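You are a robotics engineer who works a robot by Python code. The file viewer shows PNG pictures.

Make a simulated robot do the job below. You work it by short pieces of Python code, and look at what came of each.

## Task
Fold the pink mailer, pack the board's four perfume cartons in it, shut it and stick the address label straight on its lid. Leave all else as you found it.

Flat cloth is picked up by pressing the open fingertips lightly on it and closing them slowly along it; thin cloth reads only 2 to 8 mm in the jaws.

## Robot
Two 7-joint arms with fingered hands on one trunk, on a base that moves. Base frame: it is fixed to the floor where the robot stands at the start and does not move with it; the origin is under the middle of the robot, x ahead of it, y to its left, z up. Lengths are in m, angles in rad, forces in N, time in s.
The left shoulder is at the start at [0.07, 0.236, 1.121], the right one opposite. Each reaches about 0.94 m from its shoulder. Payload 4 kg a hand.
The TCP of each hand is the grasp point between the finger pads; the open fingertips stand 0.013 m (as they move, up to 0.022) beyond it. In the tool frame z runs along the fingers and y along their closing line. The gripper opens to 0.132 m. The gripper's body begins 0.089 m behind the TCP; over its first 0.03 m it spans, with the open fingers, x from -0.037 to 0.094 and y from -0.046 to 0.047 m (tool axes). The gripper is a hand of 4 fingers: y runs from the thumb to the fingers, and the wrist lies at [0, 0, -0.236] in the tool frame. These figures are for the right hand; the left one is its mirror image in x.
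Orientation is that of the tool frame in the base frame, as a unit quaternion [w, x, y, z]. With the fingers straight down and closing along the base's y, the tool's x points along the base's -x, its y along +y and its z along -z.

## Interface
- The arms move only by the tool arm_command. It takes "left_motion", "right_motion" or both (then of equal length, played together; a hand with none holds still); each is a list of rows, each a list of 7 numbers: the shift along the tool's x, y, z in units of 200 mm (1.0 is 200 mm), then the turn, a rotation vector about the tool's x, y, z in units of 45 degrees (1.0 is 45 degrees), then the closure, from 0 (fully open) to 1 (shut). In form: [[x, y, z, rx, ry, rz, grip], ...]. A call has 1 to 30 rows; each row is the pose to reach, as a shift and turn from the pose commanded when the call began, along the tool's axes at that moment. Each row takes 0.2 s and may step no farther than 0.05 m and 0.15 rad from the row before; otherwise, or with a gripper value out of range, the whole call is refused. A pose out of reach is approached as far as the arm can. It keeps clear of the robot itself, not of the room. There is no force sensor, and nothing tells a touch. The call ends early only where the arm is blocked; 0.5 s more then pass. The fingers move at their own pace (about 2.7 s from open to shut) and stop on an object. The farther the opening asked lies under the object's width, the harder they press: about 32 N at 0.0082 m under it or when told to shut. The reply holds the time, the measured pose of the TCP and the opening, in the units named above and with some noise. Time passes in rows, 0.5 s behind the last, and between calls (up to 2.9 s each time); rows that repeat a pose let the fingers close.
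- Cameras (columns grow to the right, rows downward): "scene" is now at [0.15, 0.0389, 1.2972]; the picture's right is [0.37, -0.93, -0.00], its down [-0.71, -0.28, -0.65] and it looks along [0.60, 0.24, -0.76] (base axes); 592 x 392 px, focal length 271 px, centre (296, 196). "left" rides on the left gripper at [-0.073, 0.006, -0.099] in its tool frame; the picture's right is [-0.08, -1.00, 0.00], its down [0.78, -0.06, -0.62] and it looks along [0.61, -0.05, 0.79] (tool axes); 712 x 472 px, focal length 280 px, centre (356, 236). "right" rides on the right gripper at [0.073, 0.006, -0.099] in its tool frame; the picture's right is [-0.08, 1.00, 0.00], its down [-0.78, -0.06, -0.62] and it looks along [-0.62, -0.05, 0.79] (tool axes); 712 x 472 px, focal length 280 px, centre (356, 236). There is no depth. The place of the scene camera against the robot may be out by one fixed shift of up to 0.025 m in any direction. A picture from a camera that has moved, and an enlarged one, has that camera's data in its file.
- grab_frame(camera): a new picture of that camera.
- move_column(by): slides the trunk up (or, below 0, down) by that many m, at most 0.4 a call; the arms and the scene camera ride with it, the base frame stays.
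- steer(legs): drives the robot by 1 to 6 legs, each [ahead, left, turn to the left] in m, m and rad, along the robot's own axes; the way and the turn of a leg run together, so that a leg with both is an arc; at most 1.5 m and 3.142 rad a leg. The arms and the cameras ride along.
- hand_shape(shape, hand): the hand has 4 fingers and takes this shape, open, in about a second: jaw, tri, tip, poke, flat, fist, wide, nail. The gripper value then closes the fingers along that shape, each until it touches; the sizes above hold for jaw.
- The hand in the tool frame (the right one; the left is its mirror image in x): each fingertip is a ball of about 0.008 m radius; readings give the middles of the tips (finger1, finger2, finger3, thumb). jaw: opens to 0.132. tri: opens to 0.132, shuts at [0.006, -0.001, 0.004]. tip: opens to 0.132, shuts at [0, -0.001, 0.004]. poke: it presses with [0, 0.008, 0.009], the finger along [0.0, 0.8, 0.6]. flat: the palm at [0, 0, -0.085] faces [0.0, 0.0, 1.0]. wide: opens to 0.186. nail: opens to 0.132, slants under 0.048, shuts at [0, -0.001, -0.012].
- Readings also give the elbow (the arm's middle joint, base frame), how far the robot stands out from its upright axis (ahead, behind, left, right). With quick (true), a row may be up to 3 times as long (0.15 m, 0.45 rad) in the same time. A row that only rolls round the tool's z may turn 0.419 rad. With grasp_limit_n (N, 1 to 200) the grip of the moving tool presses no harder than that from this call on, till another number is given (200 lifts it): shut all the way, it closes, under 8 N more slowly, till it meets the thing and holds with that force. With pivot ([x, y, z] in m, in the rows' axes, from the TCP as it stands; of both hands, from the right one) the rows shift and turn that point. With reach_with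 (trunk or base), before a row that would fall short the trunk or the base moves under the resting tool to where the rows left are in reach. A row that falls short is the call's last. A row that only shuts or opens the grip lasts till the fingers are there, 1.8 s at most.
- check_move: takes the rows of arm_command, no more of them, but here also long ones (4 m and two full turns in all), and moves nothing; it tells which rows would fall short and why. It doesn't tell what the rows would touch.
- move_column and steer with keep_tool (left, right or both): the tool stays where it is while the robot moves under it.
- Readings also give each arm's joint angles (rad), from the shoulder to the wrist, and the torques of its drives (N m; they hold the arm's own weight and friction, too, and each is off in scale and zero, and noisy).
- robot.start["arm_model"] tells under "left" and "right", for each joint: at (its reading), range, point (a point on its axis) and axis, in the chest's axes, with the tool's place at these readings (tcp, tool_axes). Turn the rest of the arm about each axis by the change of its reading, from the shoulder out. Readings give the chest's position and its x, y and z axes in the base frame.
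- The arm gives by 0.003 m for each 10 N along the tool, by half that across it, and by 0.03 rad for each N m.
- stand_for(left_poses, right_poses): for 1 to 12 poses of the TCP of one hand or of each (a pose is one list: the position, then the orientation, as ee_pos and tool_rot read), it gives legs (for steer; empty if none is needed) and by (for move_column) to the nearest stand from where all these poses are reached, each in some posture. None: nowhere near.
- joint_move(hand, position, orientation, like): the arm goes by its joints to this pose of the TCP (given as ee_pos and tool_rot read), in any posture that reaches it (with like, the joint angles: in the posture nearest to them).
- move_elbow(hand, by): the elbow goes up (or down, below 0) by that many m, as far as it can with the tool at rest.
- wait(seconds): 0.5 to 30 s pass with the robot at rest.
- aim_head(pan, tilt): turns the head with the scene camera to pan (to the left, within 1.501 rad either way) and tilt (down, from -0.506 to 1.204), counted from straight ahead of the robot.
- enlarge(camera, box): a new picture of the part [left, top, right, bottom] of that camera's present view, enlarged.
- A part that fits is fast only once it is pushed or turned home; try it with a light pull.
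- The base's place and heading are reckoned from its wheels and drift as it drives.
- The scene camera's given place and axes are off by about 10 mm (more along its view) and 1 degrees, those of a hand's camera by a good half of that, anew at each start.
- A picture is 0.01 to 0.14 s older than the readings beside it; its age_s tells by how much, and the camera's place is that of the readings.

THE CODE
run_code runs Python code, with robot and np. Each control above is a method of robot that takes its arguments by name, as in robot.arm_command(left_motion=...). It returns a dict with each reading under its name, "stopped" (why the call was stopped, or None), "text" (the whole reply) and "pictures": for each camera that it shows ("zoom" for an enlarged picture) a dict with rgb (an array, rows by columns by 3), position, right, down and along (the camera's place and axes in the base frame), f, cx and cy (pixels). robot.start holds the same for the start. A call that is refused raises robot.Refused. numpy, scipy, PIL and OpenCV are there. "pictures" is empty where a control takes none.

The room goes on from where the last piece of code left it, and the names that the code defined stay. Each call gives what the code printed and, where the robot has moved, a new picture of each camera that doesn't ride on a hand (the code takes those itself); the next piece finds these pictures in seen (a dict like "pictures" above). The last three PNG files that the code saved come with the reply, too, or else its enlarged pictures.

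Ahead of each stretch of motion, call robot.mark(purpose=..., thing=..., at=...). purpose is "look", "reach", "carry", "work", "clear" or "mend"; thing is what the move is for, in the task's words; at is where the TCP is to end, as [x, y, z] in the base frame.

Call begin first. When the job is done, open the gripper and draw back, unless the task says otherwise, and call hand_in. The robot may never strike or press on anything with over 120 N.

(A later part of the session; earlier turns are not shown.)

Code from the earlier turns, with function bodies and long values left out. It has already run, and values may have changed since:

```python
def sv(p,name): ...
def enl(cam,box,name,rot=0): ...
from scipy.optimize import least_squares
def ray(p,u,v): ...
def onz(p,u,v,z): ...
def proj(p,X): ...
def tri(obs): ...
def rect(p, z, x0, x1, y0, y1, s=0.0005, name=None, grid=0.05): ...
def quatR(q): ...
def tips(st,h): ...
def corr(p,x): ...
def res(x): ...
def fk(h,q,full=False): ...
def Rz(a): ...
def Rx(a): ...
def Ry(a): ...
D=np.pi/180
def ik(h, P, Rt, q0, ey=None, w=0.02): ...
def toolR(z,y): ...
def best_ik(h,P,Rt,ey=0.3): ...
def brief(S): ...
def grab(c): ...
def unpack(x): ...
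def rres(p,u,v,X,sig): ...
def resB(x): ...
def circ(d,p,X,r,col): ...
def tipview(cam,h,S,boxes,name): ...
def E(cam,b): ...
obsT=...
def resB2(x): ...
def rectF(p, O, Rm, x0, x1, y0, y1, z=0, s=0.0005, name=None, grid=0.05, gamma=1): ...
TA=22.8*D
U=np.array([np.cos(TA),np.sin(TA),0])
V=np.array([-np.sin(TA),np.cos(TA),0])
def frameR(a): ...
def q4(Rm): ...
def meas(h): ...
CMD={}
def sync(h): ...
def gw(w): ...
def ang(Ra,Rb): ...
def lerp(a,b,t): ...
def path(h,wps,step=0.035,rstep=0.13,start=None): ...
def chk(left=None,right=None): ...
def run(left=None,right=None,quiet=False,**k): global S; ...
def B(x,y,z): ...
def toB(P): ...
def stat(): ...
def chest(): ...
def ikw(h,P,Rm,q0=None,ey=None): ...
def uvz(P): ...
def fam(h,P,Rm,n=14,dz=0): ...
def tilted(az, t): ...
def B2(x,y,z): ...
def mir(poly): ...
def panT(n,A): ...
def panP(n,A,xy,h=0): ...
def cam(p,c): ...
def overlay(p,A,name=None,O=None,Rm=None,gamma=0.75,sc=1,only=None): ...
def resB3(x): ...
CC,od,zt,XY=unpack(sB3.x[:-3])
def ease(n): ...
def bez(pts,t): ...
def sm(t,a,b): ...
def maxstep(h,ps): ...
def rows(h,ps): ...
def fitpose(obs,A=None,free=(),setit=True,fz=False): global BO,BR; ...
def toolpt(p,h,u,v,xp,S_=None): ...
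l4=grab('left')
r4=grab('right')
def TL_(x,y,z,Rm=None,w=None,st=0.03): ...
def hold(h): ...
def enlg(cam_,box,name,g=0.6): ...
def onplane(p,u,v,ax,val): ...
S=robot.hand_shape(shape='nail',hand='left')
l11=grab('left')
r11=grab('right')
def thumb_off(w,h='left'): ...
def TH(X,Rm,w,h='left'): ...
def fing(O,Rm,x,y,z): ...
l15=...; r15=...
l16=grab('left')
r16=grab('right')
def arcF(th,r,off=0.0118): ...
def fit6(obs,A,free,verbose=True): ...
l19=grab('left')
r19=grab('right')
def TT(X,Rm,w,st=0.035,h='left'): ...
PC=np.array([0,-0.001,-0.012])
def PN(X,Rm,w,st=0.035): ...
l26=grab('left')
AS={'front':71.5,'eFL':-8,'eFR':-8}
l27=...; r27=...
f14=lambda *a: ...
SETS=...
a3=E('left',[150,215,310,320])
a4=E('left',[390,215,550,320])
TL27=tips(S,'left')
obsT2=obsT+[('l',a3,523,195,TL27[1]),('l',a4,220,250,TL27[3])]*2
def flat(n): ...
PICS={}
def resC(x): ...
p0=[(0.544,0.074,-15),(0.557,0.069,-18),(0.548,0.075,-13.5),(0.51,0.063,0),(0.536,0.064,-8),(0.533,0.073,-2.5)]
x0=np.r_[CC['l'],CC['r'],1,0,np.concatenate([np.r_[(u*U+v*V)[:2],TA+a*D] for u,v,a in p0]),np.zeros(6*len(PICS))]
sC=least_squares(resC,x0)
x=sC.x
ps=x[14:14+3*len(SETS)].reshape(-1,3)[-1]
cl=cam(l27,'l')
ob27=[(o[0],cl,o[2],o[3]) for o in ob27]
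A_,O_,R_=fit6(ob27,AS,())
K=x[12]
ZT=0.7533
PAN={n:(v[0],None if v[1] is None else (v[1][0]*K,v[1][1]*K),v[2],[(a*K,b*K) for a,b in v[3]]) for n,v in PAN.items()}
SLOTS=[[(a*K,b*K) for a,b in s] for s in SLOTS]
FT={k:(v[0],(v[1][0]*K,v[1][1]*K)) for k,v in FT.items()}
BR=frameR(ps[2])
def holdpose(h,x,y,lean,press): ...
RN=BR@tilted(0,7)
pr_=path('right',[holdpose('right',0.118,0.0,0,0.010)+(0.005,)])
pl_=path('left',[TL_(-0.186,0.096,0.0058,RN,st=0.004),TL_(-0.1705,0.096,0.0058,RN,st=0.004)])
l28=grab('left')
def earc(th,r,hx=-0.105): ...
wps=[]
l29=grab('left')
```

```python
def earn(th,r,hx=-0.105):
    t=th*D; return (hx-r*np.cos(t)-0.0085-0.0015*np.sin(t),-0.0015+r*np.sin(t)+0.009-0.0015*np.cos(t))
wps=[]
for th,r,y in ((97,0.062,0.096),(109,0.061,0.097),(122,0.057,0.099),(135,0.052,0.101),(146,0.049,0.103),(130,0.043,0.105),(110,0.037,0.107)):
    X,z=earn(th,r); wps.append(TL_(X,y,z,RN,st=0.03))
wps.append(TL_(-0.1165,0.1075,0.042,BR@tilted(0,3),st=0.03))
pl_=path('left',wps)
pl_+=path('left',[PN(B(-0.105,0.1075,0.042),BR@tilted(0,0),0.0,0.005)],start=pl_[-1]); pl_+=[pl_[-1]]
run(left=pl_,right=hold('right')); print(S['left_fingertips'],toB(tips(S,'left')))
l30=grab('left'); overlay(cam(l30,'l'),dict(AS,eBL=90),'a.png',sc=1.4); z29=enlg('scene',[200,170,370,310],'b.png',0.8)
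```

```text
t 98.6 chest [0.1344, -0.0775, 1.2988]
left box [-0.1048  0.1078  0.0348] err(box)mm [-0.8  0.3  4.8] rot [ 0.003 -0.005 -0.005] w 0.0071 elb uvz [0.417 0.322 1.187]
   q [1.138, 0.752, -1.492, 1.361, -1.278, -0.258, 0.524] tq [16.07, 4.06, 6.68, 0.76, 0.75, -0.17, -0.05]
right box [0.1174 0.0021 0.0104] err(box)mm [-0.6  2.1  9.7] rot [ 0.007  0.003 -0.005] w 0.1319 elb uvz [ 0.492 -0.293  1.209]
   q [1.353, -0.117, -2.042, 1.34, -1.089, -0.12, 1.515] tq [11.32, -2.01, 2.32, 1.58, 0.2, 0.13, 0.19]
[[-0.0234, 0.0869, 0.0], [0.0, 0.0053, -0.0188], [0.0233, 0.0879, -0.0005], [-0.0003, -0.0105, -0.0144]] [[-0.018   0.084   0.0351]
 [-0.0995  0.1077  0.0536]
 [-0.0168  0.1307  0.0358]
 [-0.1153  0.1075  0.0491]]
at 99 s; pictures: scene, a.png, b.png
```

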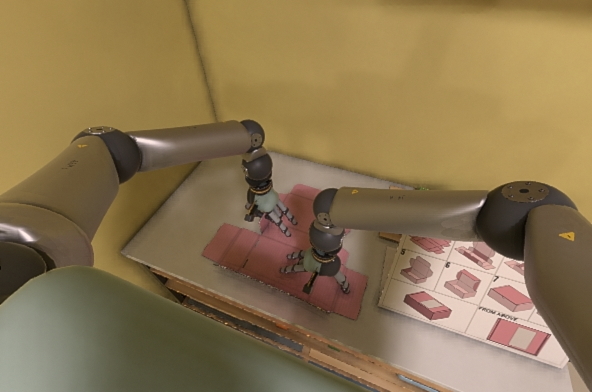

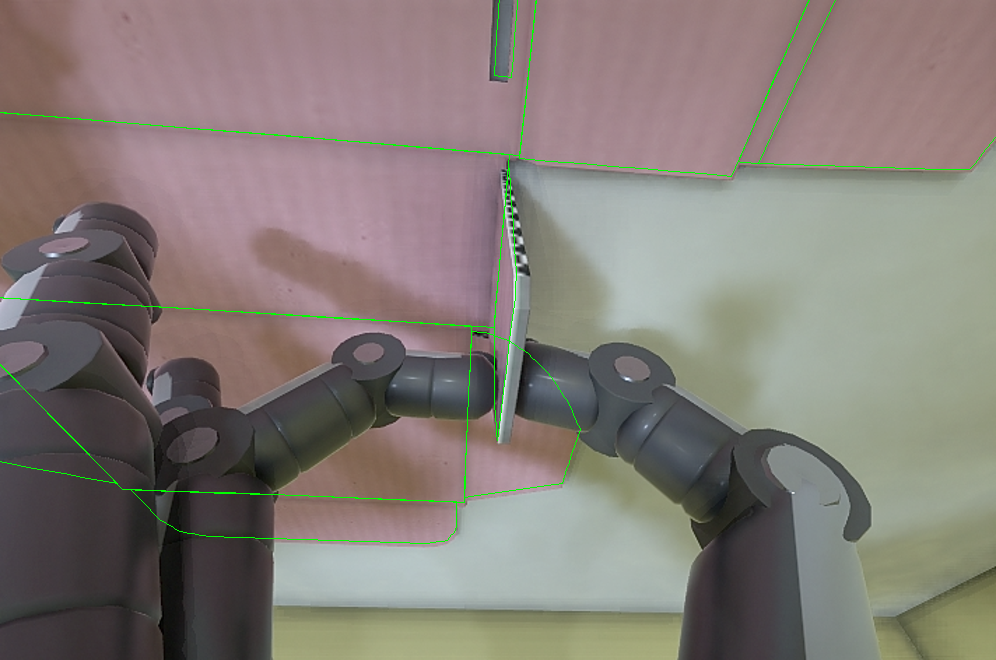

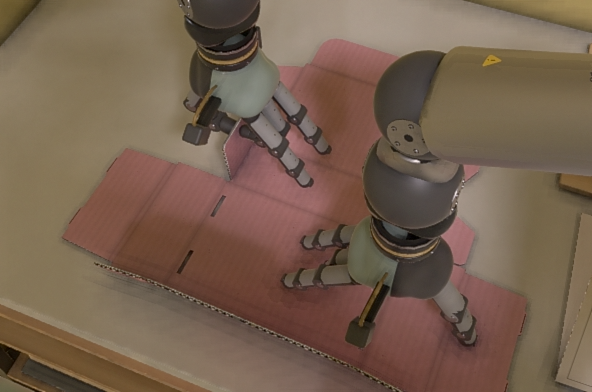

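```python
print(S['chest axes'])
sync('left')
Pl,Rl=CMD['left']; pin=B(-0.1065,0.1076,0.0505); off=Rl.T@(pin-Pl)
def backarc(th,lean,rel=(0.039,0.052),x=-0.1065):
    t=th*D; p=B(x,0.0687+rel[0]*np.cos(t)-rel[1]*np.sin(t),-0.0015+rel[0]*np.sin(t)+rel[1]*np.cos(t))
    Rm=BR@Rx(lean*D)@BR.T@Rl; return (p-Rm@off,Rm,1.0)
pl_=[backarc(th,ln) for th,ln in ((0,0),(4,3),(10,7),(18,11),(27,15),(37,18),(47,21),(57,23),(66,25),(74,26),(81,27),(87,27),(90,27))]
t=chk(left=pl_)
if t.startswith('every'):
    robot.mark(purpose='work',thing='pink mailer: back wall',at=list(pl_[-1][0]))
    run(left=pl_,grasp_limit_n=15); print(S['left_fingertips'],toB(tips(S,'left')))
    A1=dict(AS,eBL=90,back=90)
    l31=grab('left'); overlay(cam(l31,'l'),A1,'a.png',sc=1.4); z31=E('scene',[200,150,380,320]); overlay(cam(z31,'s'),A1,'b.png',sc=1.4); r31=grab('right'); overlay(cam(r31,'r'),A1,'c.png',sc=1.4)
```

```text
[[0.9239, 0.3826, -0.001], [-0.3826, 0.9239, -0.0006], [0.0007, 0.0009, 1.0]]
every row is in reach
left fingertips at the last pose, as now bent (base frame): [[0.457, 0.288, 0.762], [0.44, 0.369, 0.789], [0.495, 0.301, 0.784], [0.436, 0.384, 0.786]]
t 101.7 chest [0.1331, -0.076, 1.2992]
left box [-0.1046  0.025   0.0242] err(box)mm [0.1 1.  0.6] rot [0.    0.004 0.002] w 0.0049 elb uvz [0.286 0.418 1.189]
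   q [0.827, 1.175, -1.567, 2.018, -0.501, -0.764, 0.335] tq [7.67, 6.23, 4.87, 2.56, 0.44, 0.8, -0.19]
right box [0.1163 0.0001 0.0122] err(box)mm [-1.7  0.1 11.5] rot [0.003 0.006 0.009] w 0.1319 elb uvz [ 0.493 -0.295  1.21 ]
   q [1.353, -0.113, -2.042, 1.344, -1.082, -0.119, 1.499] tq [11.0, -0.84, 1.24, 0.69, 0.04, -0.04, 0.65]
[[-0.0236, 0.0864, 0.001], [-0.0007, 0.0043, -0.0155], [0.0235, 0.0781, 0.0034], [0.0, -0.0115, -0.0131]] [[-0.0183  0.0041  0.0123]
 [-0.1003  0.0173  0.0377]
 [-0.0264  0.0471  0.0317]
 [-0.1161  0.019   0.0359]]
at 102 s; pictures: scene, a.png, b.png, c.png
```

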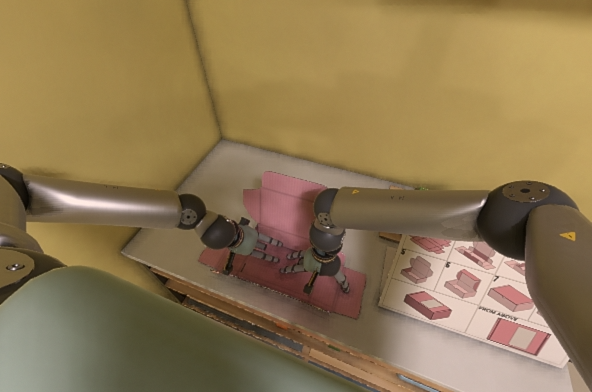

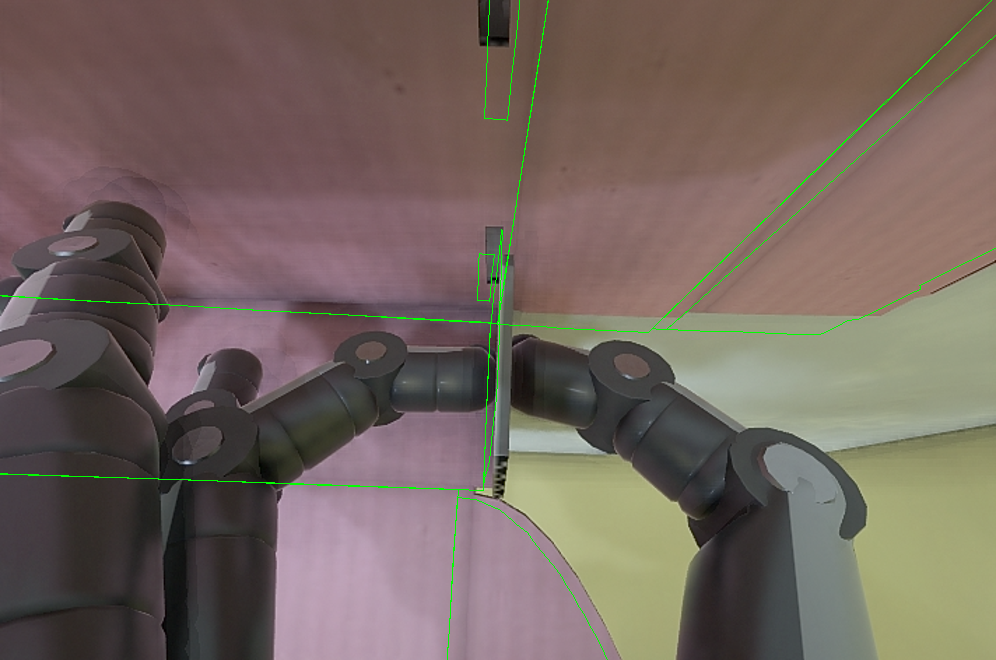

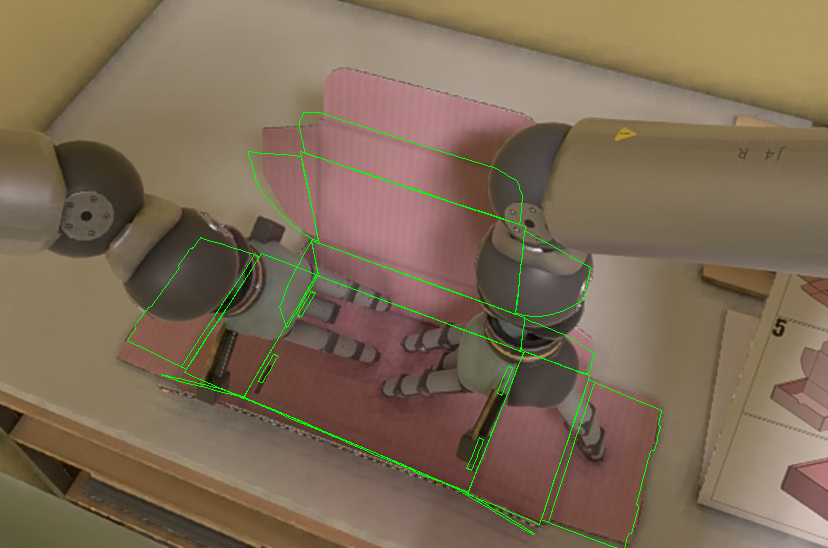

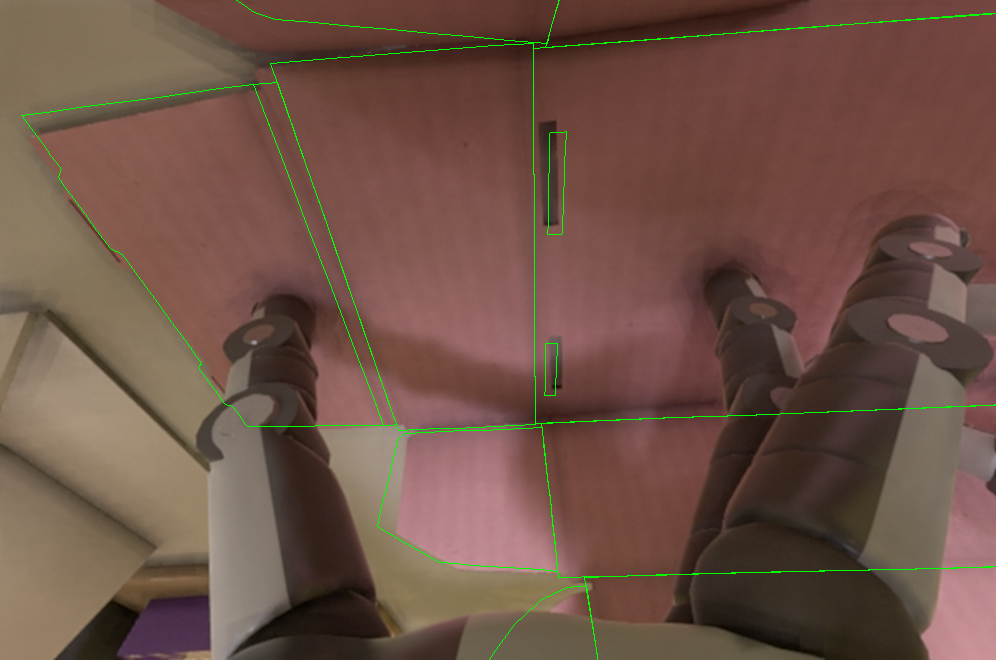

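```python
cl=cam(l31,'l');cr=cam(r31,'r');cz=cam(z31,'s')
FT.update({'eBR1':('eBR',(0.169,0.1125)),'eBR2':('eBR',(0.1443,0.1255)),'hR':('back',(0.0975,0.131)),'hL':('back',(-0.0975,0.131)),'lidL':('lid',(-0.0965,0.263)),'lidR':('lid',(0.0965,0.263)),'eBL1':('eBL',(-0.169,0.1125)),'eBL2':('eBL',(-0.1443,0.1255))})
ob=[(('base',(-0.1015,-0.022)),cl,494/1.4,45/1.4),(('base',(-0.1015,0.022)),cl,494/1.4,227/1.4),(('base',(-0.1015,0.0505)),cl,493/1.4,283/1.4),('iBL',cl,881/1.4,316/1.4),('hL',cl,474/1.4,492/1.4),
('sFR',cr,549/1.4,175/1.4),('sBR',cr,556/1.4,363/1.4),('iFR',cr,35/1.4,134/1.4),('eBR1',cr,397/1.4,537/1.4),('hR',cr,590/1.4,587/1.4),('fL',cz,263/1.4,129/1.4),('lidL',cz,318/1.4,120/1.4),('iFL',cz,118/1.4,356/1.4)]
A_,O_,R_=fit6(ob,dict(A1,back=75),('back','lid'))
overlay(cl,A_,'a.png',O_,R_,sc=1.4);overlay(cz,A_,'b.png',O_,R_,sc=1.4)
print((tips(S,'left')-O_)@R_,(tips(S,'right')-O_)@R_)
```

```text
shift mm [-0.4 -8.2  0.5] rot deg [0.4 0.4 2.8] {'back': 74.8, 'lid': -1.8} res [0.6 0.5 1.  1.7 1.  0.8 0.8 0.6 0.5 0.5 0.6 0.9 2.6]
[[-0.0174  0.0133  0.0116]
 [-0.0988  0.0306  0.0363]
 [-0.0234  0.0567  0.0307]
 [-0.1144  0.0332  0.0344]] [[ 0.0139 -0.0157  0.024 ]
 [ 0.0445  0.0051  0.006 ]
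 [ 0.0145  0.0298  0.0242]
 [ 0.1919 -0.0001  0.0079]]
at 102 s; pictures: a.png, b.png
```

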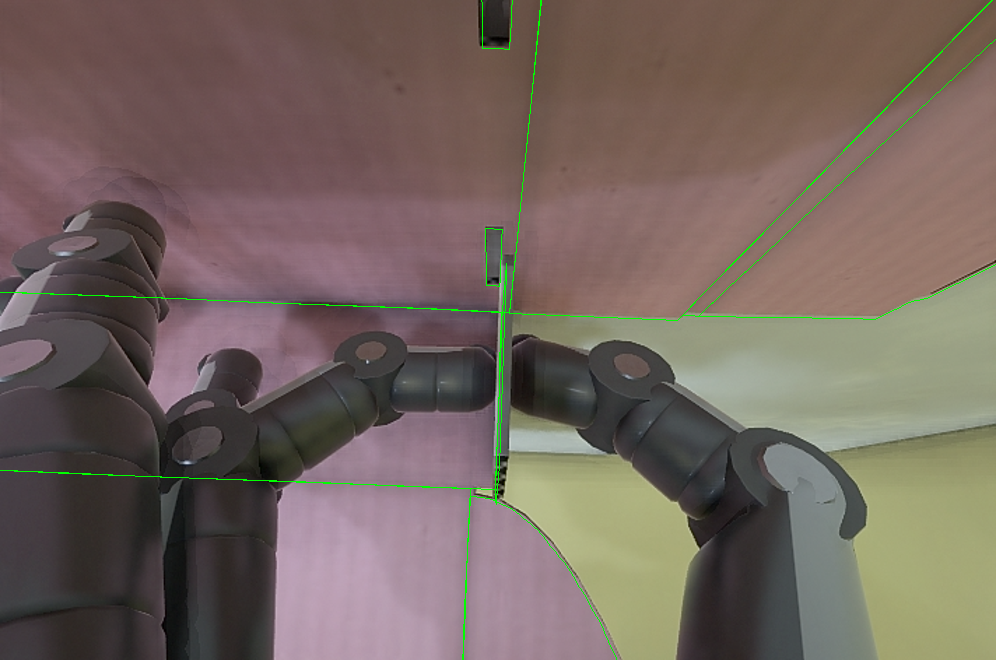

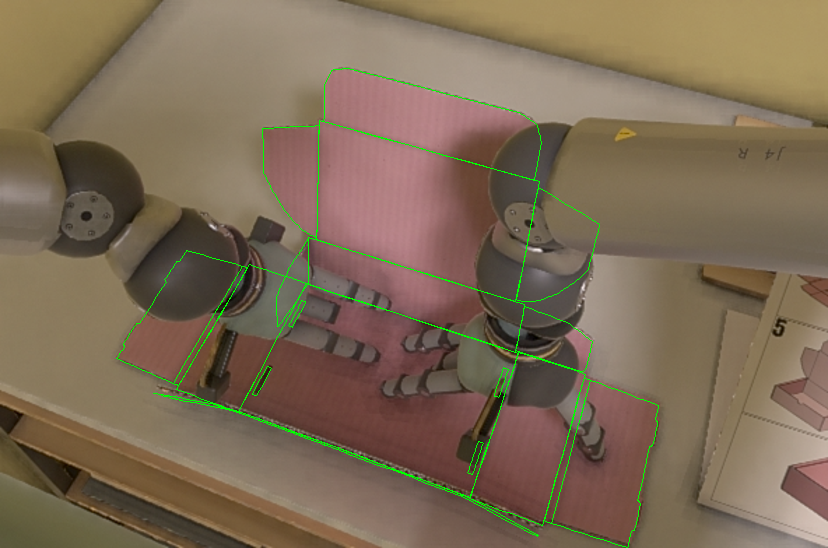

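```python
BO=np.r_[O_[:2],ZT]; BR=frameR(np.arctan2(R_[1,1],R_[0,1])); AS=dict(AS,back=74,eBL=90,lid=-2)
Pl,Rl=CMD['left']; tl=tips(S,'left'); pin=(tl[1]+tl[3])/2; offp=Rl.T@(pin-Pl)
def lhold(dp,tilt,lean=0):
    Rm=BR@Ry(tilt*D)@Rx(lean*D)@BR.T@Rl; return (pin+BR@np.array(dp)-Rm@offp,Rm,1.0)
pl_=path('left',[lhold((0,0.001,0.001),7.5)],rstep=0.035)
Pr,Rr=CMD['right']
RE=BR@tilted(245,12)
def TR_(x,y,z,Rm,w=0.132,st=0.03): return (TH(B(x,y,z),Rm,w,'right'),Rm,gw(w),st)
pr_=hold('right')*3+path('right',[(Pr+[0,0,0.02],Rr,0,0.01),TR_(0.20,0.06,0.07,BR@tilted(215,10)),TR_(0.178,0.118,0.065,RE),TR_(0.16,0.112,0.036,RE,st=0.015)])
t=chk(left=pl_,right=pr_)
if t.startswith('every'):
    robot.mark(purpose='reach',thing='pink mailer: back-right ear',at=list(pr_[-1][0]))
    run(left=pl_,right=pr_,grasp_limit_n=200); print(S['left_fingertips'],toB(tips(S,'left')),toB(tips(S,'right')))
    l32=grab('left'); overlay(cam(l32,'l'),AS,'a.png',sc=1.4); z32=E('scene',[200,150,400,330]); overlay(cam(z32,'s'),AS,'b.png',sc=1.4); r32=grab('right'); overlay(cam(r32,'r'),AS,'c.png',sc=1.4)
```

```text
every row is in reach
left fingertips at the last pose, as now bent (base frame): [[0.456, 0.293, 0.751], [0.442, 0.37, 0.787], [0.494, 0.313, 0.77], [0.437, 0.386, 0.787]]
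right fingertips at the last pose, as now bent (base frame): [[0.445, 0.147, 0.842], [0.471, 0.169, 0.819], [0.446, 0.193, 0.842], [0.617, 0.165, 0.79]]
t 106.2 chest [0.1364, -0.0769, 1.3003]
left box [-0.1043  0.0407  0.027 ] err(box)mm [0.  2.3 2.8] rot [-0.007 -0.018 -0.001] w 0.0028 elb uvz [0.301 0.407 1.179]
   q [0.845, 1.11, -1.553, 2.018, -0.653, -0.892, 0.41] tq [7.15, 5.44, 3.52, 1.68, -0.04, 0.55, -0.35]
right box [0.1263 0.0431 0.056 ] err(box)mm [-2.4 -1.9  0.2] rot [ 0.003 -0.003 -0.004] w 0.1316 elb uvz [ 0.503 -0.297  1.272]
   q [1.543, -0.115, -2.199, 1.248, -0.906, 0.354, 0.288] tq [22.12, -0.83, 6.85, 0.31, 0.26, 0.21, 0.37]
[[-0.023, 0.0851, 0.0004], [0.0006, 0.0053, -0.0151], [0.0225, 0.0767, 0.0027], [0.0007, -0.0116, -0.0132]] [[-0.0222  0.0155  0.0071]
 [-0.0979  0.0341  0.0401]
 [-0.0262  0.0575  0.0261]
 [-0.1148  0.036   0.0403]] [[ 0.1049 -0.0548  0.0883]
 [ 0.0954 -0.0239  0.0662]
 [ 0.0633 -0.0364  0.0888]
 [ 0.1571  0.1096  0.0379]]
at 106 s; pictures: scene, a.png, b.png, c.png
```

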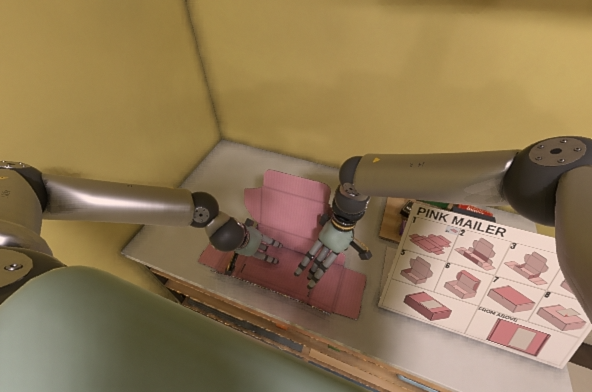

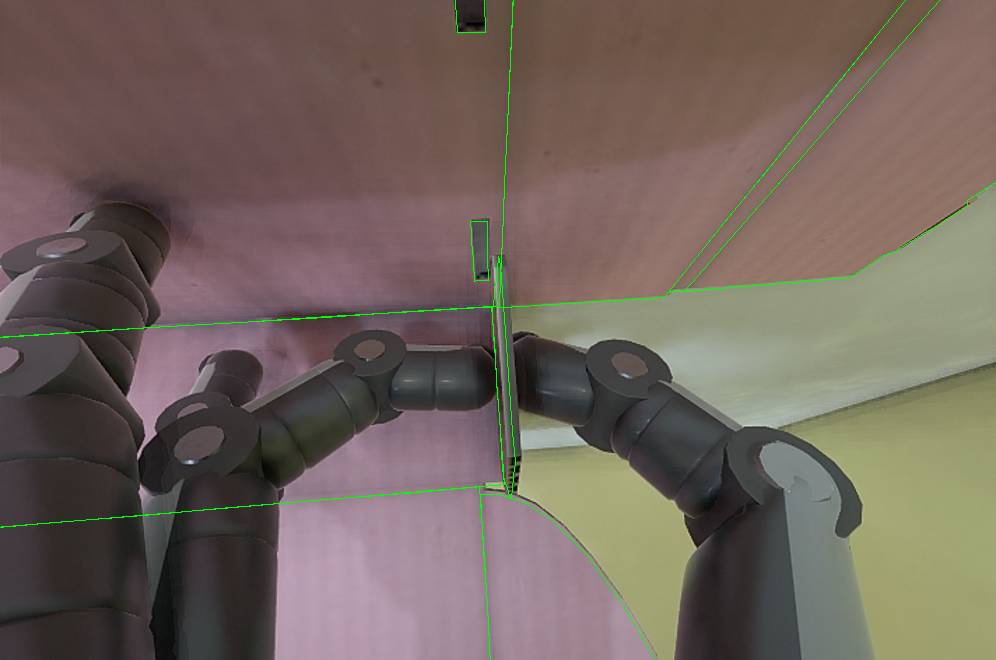

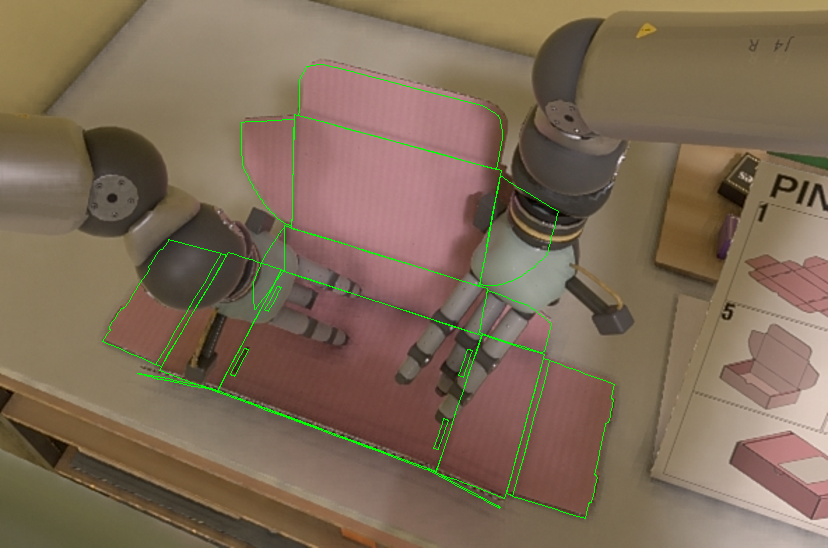

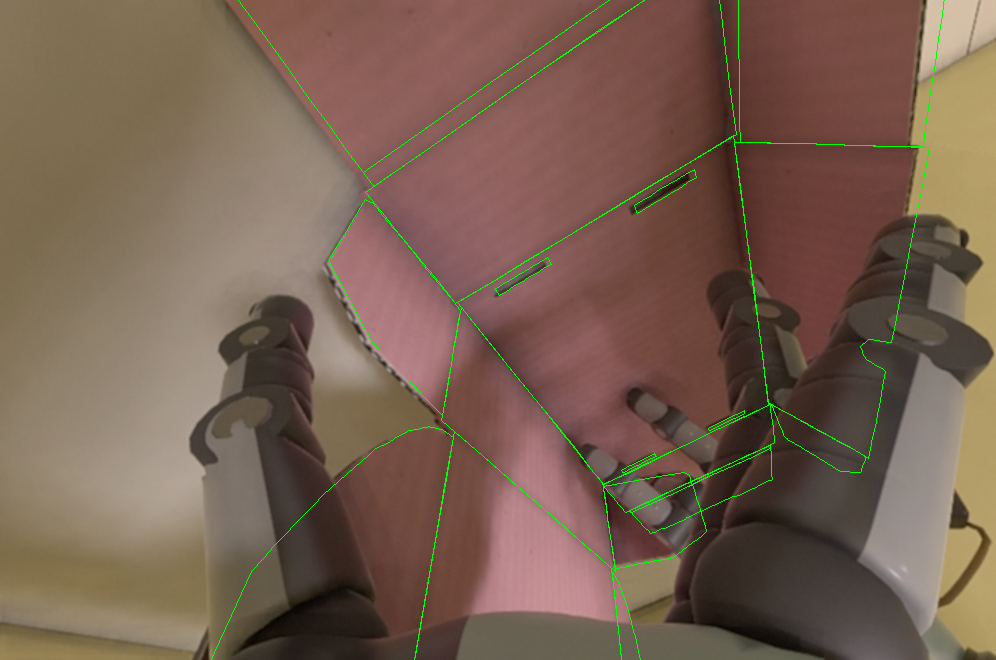

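```python
import inspect
print(S.keys())
print({k:S[k] for k in S if k not in ('pictures','text')})
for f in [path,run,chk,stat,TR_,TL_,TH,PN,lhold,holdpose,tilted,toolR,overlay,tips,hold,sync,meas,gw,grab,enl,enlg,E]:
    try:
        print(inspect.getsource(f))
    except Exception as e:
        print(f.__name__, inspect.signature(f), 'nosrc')
print(AS, BO, BR)
```

```text
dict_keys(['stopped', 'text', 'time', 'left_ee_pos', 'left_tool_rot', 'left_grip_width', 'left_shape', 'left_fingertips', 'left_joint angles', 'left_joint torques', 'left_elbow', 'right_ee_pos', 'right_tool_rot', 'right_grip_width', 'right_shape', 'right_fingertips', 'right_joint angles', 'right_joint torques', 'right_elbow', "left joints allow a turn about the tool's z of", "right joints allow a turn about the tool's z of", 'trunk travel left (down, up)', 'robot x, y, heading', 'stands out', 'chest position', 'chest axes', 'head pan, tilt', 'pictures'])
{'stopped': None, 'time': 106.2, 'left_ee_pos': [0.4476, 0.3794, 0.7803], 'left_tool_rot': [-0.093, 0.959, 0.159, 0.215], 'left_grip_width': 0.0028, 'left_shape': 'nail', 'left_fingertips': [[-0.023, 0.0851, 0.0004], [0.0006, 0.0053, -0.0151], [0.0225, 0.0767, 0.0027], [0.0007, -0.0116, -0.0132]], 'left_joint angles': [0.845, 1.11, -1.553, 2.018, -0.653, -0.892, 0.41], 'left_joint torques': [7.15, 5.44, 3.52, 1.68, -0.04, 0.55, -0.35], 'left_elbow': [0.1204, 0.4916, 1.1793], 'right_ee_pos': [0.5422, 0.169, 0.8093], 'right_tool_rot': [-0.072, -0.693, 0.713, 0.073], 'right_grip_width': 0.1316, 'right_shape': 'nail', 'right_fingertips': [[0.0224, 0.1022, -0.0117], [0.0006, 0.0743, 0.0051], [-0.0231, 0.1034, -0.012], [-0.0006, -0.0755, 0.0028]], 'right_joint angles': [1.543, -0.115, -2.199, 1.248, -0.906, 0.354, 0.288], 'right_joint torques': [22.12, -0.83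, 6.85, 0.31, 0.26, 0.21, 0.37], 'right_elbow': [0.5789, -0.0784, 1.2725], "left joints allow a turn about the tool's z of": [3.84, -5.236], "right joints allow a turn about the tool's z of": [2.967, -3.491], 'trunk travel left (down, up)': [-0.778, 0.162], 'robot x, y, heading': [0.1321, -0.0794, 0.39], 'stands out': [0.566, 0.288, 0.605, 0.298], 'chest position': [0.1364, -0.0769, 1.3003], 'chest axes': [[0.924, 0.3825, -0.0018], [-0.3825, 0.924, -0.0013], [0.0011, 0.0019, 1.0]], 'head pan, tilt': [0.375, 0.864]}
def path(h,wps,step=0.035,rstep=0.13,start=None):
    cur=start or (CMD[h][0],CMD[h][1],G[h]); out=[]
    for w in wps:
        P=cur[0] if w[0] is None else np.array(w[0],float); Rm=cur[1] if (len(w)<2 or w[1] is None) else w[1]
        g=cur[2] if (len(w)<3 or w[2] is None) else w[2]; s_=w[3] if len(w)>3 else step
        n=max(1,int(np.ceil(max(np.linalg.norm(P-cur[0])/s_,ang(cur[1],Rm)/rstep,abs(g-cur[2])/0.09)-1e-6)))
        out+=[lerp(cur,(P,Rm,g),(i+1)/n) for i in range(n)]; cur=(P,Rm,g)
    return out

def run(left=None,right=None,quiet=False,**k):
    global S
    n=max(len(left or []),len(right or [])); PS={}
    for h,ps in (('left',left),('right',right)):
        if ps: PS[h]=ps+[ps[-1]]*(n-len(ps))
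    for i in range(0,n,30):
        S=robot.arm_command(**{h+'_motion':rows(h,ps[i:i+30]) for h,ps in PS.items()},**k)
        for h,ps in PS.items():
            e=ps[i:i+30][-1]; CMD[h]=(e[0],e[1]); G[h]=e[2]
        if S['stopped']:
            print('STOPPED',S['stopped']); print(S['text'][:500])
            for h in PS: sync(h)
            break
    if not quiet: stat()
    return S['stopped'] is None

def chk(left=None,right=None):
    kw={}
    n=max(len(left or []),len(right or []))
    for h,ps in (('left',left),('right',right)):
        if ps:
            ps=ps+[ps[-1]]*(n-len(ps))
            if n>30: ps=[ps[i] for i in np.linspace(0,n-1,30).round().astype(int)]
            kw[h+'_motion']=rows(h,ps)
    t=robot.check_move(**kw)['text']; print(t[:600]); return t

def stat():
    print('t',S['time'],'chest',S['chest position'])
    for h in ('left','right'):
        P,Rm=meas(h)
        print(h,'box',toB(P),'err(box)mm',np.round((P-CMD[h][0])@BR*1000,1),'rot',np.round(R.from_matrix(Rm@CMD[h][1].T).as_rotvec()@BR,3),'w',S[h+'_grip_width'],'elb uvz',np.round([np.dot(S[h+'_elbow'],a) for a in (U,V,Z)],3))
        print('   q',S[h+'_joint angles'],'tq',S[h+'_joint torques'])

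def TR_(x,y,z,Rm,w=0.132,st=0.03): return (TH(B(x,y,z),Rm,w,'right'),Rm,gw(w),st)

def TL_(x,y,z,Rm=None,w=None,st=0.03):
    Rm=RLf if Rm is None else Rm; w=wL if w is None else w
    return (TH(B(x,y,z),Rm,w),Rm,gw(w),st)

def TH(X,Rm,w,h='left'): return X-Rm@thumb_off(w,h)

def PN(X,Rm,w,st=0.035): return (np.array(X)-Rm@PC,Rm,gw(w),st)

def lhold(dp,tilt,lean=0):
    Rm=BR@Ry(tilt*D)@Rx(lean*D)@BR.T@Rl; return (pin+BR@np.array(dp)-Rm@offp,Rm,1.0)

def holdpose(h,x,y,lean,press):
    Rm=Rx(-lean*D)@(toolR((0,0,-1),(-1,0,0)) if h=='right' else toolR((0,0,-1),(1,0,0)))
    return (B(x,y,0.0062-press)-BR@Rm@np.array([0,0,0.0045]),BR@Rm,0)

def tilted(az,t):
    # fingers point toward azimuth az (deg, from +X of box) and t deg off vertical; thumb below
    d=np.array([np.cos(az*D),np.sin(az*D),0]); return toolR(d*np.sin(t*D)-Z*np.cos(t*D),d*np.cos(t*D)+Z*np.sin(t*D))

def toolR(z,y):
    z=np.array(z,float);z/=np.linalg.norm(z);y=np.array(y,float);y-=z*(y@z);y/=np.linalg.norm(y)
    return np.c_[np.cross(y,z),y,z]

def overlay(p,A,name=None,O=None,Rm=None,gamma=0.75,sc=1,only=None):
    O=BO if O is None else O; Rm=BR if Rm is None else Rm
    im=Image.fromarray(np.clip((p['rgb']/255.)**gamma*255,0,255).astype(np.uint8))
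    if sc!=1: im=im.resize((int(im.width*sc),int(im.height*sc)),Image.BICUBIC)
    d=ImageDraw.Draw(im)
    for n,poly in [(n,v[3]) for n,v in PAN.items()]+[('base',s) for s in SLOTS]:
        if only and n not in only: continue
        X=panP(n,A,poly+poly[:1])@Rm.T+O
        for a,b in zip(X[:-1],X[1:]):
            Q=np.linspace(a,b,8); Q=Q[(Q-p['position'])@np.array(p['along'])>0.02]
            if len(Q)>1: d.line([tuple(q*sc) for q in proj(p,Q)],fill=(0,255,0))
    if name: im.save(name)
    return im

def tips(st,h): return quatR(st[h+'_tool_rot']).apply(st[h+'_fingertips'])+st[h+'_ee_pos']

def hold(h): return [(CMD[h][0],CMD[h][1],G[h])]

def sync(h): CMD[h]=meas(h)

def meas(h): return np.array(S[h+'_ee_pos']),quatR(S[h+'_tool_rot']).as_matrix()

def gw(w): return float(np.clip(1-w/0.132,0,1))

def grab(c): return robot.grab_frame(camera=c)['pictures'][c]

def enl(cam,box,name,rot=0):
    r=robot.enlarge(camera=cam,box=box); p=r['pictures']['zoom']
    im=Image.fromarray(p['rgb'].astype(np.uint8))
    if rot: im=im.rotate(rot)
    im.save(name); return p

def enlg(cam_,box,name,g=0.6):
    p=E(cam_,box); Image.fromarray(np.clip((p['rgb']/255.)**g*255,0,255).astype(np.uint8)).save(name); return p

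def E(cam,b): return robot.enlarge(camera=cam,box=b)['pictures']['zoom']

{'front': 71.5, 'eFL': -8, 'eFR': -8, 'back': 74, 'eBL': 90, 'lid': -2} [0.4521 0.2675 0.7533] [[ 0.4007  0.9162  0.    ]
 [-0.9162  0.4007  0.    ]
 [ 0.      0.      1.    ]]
at 106 s; pictures: none, as the robot has not moved
```

```python
ps=grab('scene'); pl=grab('left'); pr=grab('right')
overlay(cam(ps,'s'),AS,'a.png',sc=2)
overlay(cam(pl,'l'),AS,'b.png',sc=1.5)
overlay(cam(pr,'r'),AS,'c.png',sc=1.5)
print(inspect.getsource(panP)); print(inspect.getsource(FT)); print(PAN)
```

```text
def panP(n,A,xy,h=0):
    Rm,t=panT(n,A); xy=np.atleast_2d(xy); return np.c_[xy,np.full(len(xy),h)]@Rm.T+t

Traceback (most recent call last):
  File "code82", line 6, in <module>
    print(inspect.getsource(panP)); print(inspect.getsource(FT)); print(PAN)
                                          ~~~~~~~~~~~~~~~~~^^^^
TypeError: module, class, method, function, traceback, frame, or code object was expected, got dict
at 106 s; pictures: a.png, b.png, c.png
```

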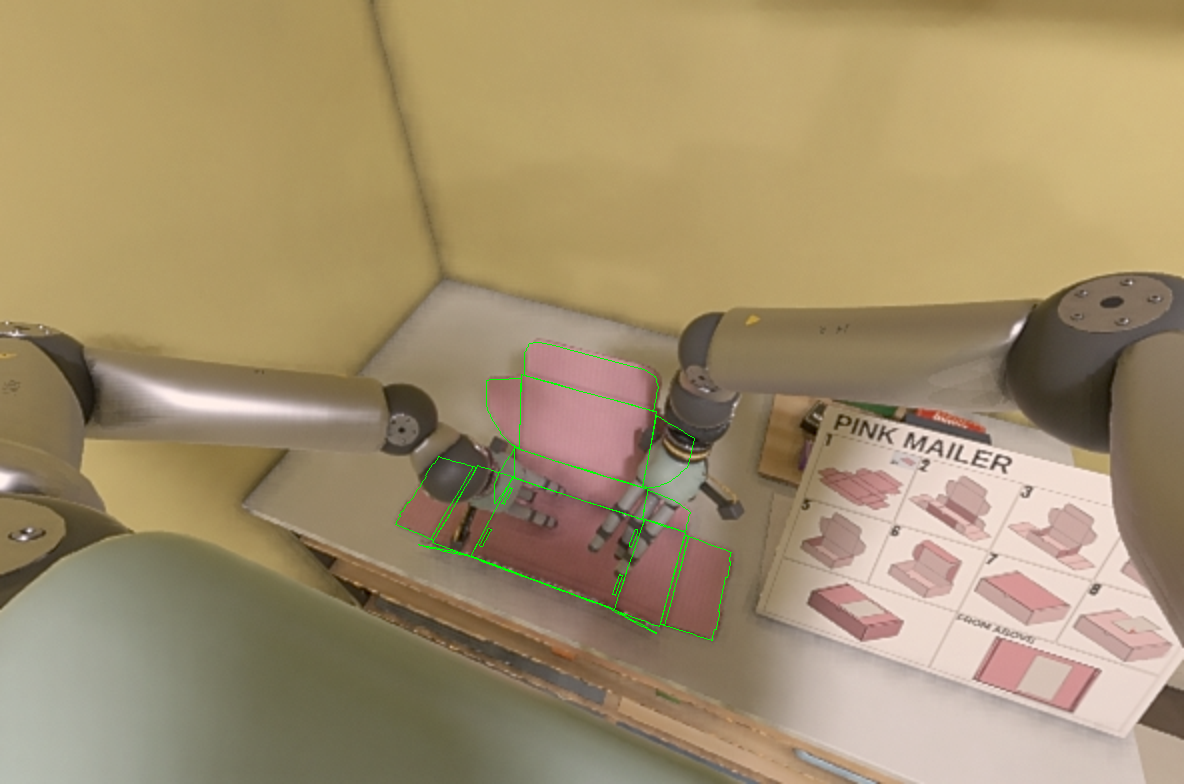

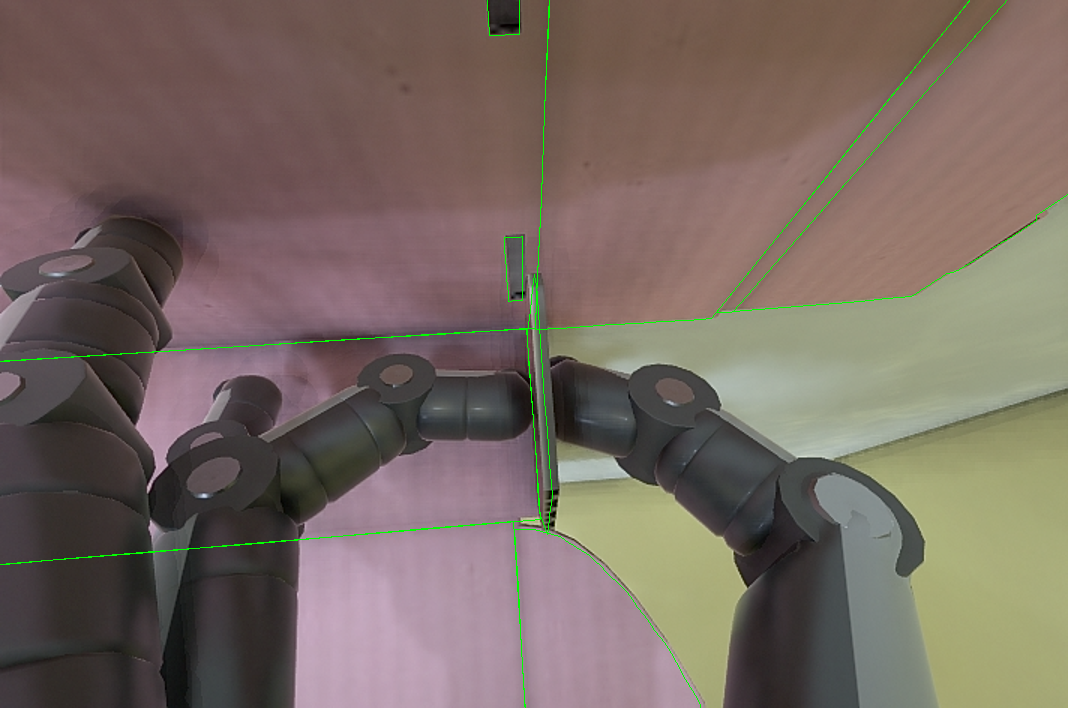

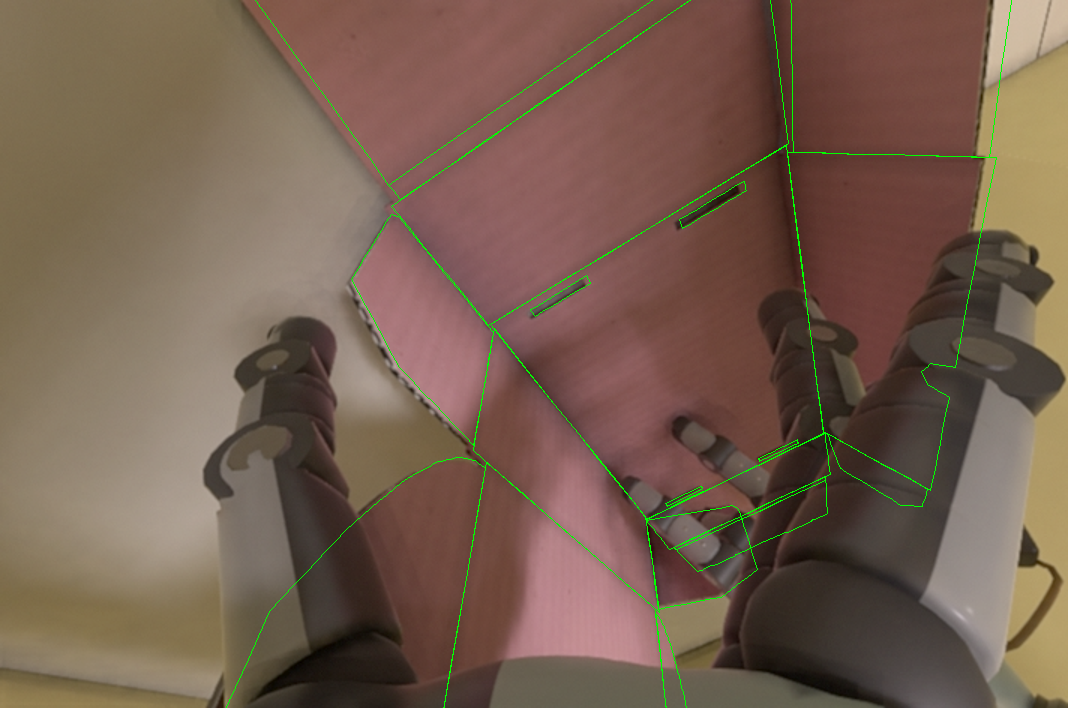

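```python
for k,v in PAN.items(): print(k,v)
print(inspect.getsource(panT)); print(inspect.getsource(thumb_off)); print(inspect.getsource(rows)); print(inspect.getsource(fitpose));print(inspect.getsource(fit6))
print(FT); print(PC)
print(np.round([toB(t) for t in tips(S,'right')],4)); print(np.round([toB(t) for t in tips(S,'left')],4))
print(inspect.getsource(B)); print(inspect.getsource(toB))
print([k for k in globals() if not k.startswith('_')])
```

```text
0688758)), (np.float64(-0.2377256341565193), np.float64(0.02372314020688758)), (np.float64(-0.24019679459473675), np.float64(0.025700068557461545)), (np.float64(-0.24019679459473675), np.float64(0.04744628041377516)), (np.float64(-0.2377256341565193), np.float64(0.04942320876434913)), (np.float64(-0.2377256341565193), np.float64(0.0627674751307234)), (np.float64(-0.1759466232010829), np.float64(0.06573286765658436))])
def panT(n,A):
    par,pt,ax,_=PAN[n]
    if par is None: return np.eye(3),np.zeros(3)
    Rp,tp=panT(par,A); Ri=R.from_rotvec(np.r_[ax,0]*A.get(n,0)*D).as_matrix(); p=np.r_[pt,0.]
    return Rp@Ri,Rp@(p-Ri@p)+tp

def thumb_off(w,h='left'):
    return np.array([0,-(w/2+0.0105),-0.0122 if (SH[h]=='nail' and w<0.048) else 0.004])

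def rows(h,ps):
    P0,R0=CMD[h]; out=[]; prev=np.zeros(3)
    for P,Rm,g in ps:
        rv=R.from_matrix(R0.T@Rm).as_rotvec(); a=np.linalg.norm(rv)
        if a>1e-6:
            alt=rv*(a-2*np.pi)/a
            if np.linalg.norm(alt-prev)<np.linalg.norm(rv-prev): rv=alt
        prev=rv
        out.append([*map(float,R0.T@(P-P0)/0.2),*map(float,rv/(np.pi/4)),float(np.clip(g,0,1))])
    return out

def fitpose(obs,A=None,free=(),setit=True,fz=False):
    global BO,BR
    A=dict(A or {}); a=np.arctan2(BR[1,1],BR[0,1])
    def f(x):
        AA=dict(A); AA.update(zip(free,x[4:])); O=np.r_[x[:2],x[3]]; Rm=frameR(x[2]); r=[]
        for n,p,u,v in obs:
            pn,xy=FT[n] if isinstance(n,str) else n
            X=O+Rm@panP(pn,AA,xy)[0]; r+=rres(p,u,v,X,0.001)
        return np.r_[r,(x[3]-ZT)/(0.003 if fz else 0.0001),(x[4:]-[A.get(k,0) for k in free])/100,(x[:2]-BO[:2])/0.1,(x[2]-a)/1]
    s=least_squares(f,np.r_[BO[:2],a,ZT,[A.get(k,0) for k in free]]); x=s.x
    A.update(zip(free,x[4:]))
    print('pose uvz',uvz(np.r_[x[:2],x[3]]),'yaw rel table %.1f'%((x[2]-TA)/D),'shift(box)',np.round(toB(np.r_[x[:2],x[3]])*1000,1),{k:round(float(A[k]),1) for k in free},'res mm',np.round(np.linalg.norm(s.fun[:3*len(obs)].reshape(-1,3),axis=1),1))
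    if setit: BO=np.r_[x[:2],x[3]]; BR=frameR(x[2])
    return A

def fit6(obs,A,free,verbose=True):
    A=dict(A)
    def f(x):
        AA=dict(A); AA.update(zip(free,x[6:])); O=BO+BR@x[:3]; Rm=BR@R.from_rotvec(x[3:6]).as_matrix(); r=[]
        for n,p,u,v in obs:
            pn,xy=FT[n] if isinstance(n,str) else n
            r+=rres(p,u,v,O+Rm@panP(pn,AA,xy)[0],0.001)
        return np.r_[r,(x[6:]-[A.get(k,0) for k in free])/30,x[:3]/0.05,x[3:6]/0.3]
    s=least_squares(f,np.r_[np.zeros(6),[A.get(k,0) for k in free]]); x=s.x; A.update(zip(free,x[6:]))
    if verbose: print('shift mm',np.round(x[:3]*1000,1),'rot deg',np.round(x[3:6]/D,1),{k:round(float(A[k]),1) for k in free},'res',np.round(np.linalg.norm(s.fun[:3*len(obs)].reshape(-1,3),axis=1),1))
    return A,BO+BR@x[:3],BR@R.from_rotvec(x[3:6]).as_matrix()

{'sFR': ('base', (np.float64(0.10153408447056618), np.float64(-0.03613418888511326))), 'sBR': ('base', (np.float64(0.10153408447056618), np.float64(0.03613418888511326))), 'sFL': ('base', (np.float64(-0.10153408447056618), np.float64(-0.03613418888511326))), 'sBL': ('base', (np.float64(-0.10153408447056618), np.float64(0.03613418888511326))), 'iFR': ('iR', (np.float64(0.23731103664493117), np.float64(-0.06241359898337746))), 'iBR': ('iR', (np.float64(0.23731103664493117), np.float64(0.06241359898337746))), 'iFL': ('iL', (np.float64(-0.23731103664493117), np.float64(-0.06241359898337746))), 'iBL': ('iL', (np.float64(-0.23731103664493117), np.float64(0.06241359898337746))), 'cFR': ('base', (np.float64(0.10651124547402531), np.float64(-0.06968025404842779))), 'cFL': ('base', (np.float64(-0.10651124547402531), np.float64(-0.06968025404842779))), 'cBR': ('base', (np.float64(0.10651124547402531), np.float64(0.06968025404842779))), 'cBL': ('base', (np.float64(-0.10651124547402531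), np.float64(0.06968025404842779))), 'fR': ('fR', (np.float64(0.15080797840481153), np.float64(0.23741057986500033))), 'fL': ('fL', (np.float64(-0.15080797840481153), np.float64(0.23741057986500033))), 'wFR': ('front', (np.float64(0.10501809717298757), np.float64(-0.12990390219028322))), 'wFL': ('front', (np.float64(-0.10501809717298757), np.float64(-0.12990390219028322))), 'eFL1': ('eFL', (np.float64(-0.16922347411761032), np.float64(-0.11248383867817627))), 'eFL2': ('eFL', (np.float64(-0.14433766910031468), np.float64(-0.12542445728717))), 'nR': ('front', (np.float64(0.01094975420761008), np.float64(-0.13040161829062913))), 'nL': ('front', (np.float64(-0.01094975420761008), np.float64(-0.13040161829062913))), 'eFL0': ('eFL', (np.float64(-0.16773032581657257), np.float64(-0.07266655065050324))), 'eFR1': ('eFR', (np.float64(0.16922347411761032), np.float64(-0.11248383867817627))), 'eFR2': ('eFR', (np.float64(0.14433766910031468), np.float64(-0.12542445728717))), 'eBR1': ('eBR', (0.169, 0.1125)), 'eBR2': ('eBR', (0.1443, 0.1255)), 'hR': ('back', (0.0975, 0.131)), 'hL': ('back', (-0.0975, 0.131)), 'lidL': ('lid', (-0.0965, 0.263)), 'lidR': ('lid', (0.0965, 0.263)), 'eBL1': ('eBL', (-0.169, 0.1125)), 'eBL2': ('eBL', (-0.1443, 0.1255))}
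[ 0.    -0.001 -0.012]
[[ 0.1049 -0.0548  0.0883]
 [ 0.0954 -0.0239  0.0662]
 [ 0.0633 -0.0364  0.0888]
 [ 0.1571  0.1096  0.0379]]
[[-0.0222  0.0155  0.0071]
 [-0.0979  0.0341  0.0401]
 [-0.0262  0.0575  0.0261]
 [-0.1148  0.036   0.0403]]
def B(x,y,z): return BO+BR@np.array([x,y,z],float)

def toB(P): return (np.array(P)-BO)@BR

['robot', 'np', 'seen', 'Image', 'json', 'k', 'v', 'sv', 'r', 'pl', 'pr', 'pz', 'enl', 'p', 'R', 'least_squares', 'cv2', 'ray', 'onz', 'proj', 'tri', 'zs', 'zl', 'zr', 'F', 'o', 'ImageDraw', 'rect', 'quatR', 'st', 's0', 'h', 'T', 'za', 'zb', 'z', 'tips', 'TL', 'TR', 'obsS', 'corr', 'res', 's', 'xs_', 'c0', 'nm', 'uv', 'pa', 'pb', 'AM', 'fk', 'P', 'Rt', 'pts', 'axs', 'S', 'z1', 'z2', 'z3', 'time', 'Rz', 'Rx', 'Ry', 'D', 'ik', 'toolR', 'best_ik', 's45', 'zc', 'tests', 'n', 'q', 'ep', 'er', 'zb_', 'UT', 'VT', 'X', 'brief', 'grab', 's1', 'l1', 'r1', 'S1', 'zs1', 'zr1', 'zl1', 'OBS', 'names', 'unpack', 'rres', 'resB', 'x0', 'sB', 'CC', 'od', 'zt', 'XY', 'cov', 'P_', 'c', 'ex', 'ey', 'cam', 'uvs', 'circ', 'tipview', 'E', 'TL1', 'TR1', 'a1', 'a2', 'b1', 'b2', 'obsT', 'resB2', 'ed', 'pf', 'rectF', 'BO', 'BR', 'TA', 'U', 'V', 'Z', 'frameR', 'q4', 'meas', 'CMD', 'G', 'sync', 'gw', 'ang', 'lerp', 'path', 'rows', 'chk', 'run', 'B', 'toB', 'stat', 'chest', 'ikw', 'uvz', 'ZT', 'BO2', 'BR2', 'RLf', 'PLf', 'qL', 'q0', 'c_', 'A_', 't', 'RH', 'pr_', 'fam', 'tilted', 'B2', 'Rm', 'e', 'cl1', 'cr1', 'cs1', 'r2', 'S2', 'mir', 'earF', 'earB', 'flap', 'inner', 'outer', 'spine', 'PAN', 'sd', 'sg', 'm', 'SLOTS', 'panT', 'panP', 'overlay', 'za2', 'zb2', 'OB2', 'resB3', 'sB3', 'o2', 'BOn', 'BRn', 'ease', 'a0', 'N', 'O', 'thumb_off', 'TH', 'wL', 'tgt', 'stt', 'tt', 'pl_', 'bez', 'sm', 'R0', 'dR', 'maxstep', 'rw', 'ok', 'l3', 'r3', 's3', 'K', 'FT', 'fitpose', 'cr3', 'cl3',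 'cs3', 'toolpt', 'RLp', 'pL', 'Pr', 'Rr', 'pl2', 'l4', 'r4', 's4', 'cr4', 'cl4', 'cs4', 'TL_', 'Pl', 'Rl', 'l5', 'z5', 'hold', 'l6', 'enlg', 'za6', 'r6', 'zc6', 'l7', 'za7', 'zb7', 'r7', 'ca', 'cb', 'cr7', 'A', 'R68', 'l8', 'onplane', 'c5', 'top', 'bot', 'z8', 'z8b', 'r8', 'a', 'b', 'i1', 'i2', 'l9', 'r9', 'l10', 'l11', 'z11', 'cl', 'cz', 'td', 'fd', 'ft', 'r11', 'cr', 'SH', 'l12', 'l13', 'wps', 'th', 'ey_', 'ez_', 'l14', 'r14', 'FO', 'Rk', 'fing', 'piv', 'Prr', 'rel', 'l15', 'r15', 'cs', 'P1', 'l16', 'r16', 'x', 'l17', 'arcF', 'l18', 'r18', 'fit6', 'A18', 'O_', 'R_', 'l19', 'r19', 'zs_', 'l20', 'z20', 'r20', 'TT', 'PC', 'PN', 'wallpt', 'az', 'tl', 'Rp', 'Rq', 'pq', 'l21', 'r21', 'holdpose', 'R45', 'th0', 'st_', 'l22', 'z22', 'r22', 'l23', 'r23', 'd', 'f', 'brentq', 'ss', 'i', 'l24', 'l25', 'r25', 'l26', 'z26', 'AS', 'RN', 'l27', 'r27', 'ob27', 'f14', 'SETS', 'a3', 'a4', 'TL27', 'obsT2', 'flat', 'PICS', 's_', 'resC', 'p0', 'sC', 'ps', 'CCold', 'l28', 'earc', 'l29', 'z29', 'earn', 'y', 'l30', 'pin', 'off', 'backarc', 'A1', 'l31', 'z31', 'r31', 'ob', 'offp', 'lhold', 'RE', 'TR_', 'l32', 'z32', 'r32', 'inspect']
at 106 s; pictures: none, as the robot has not moved
```

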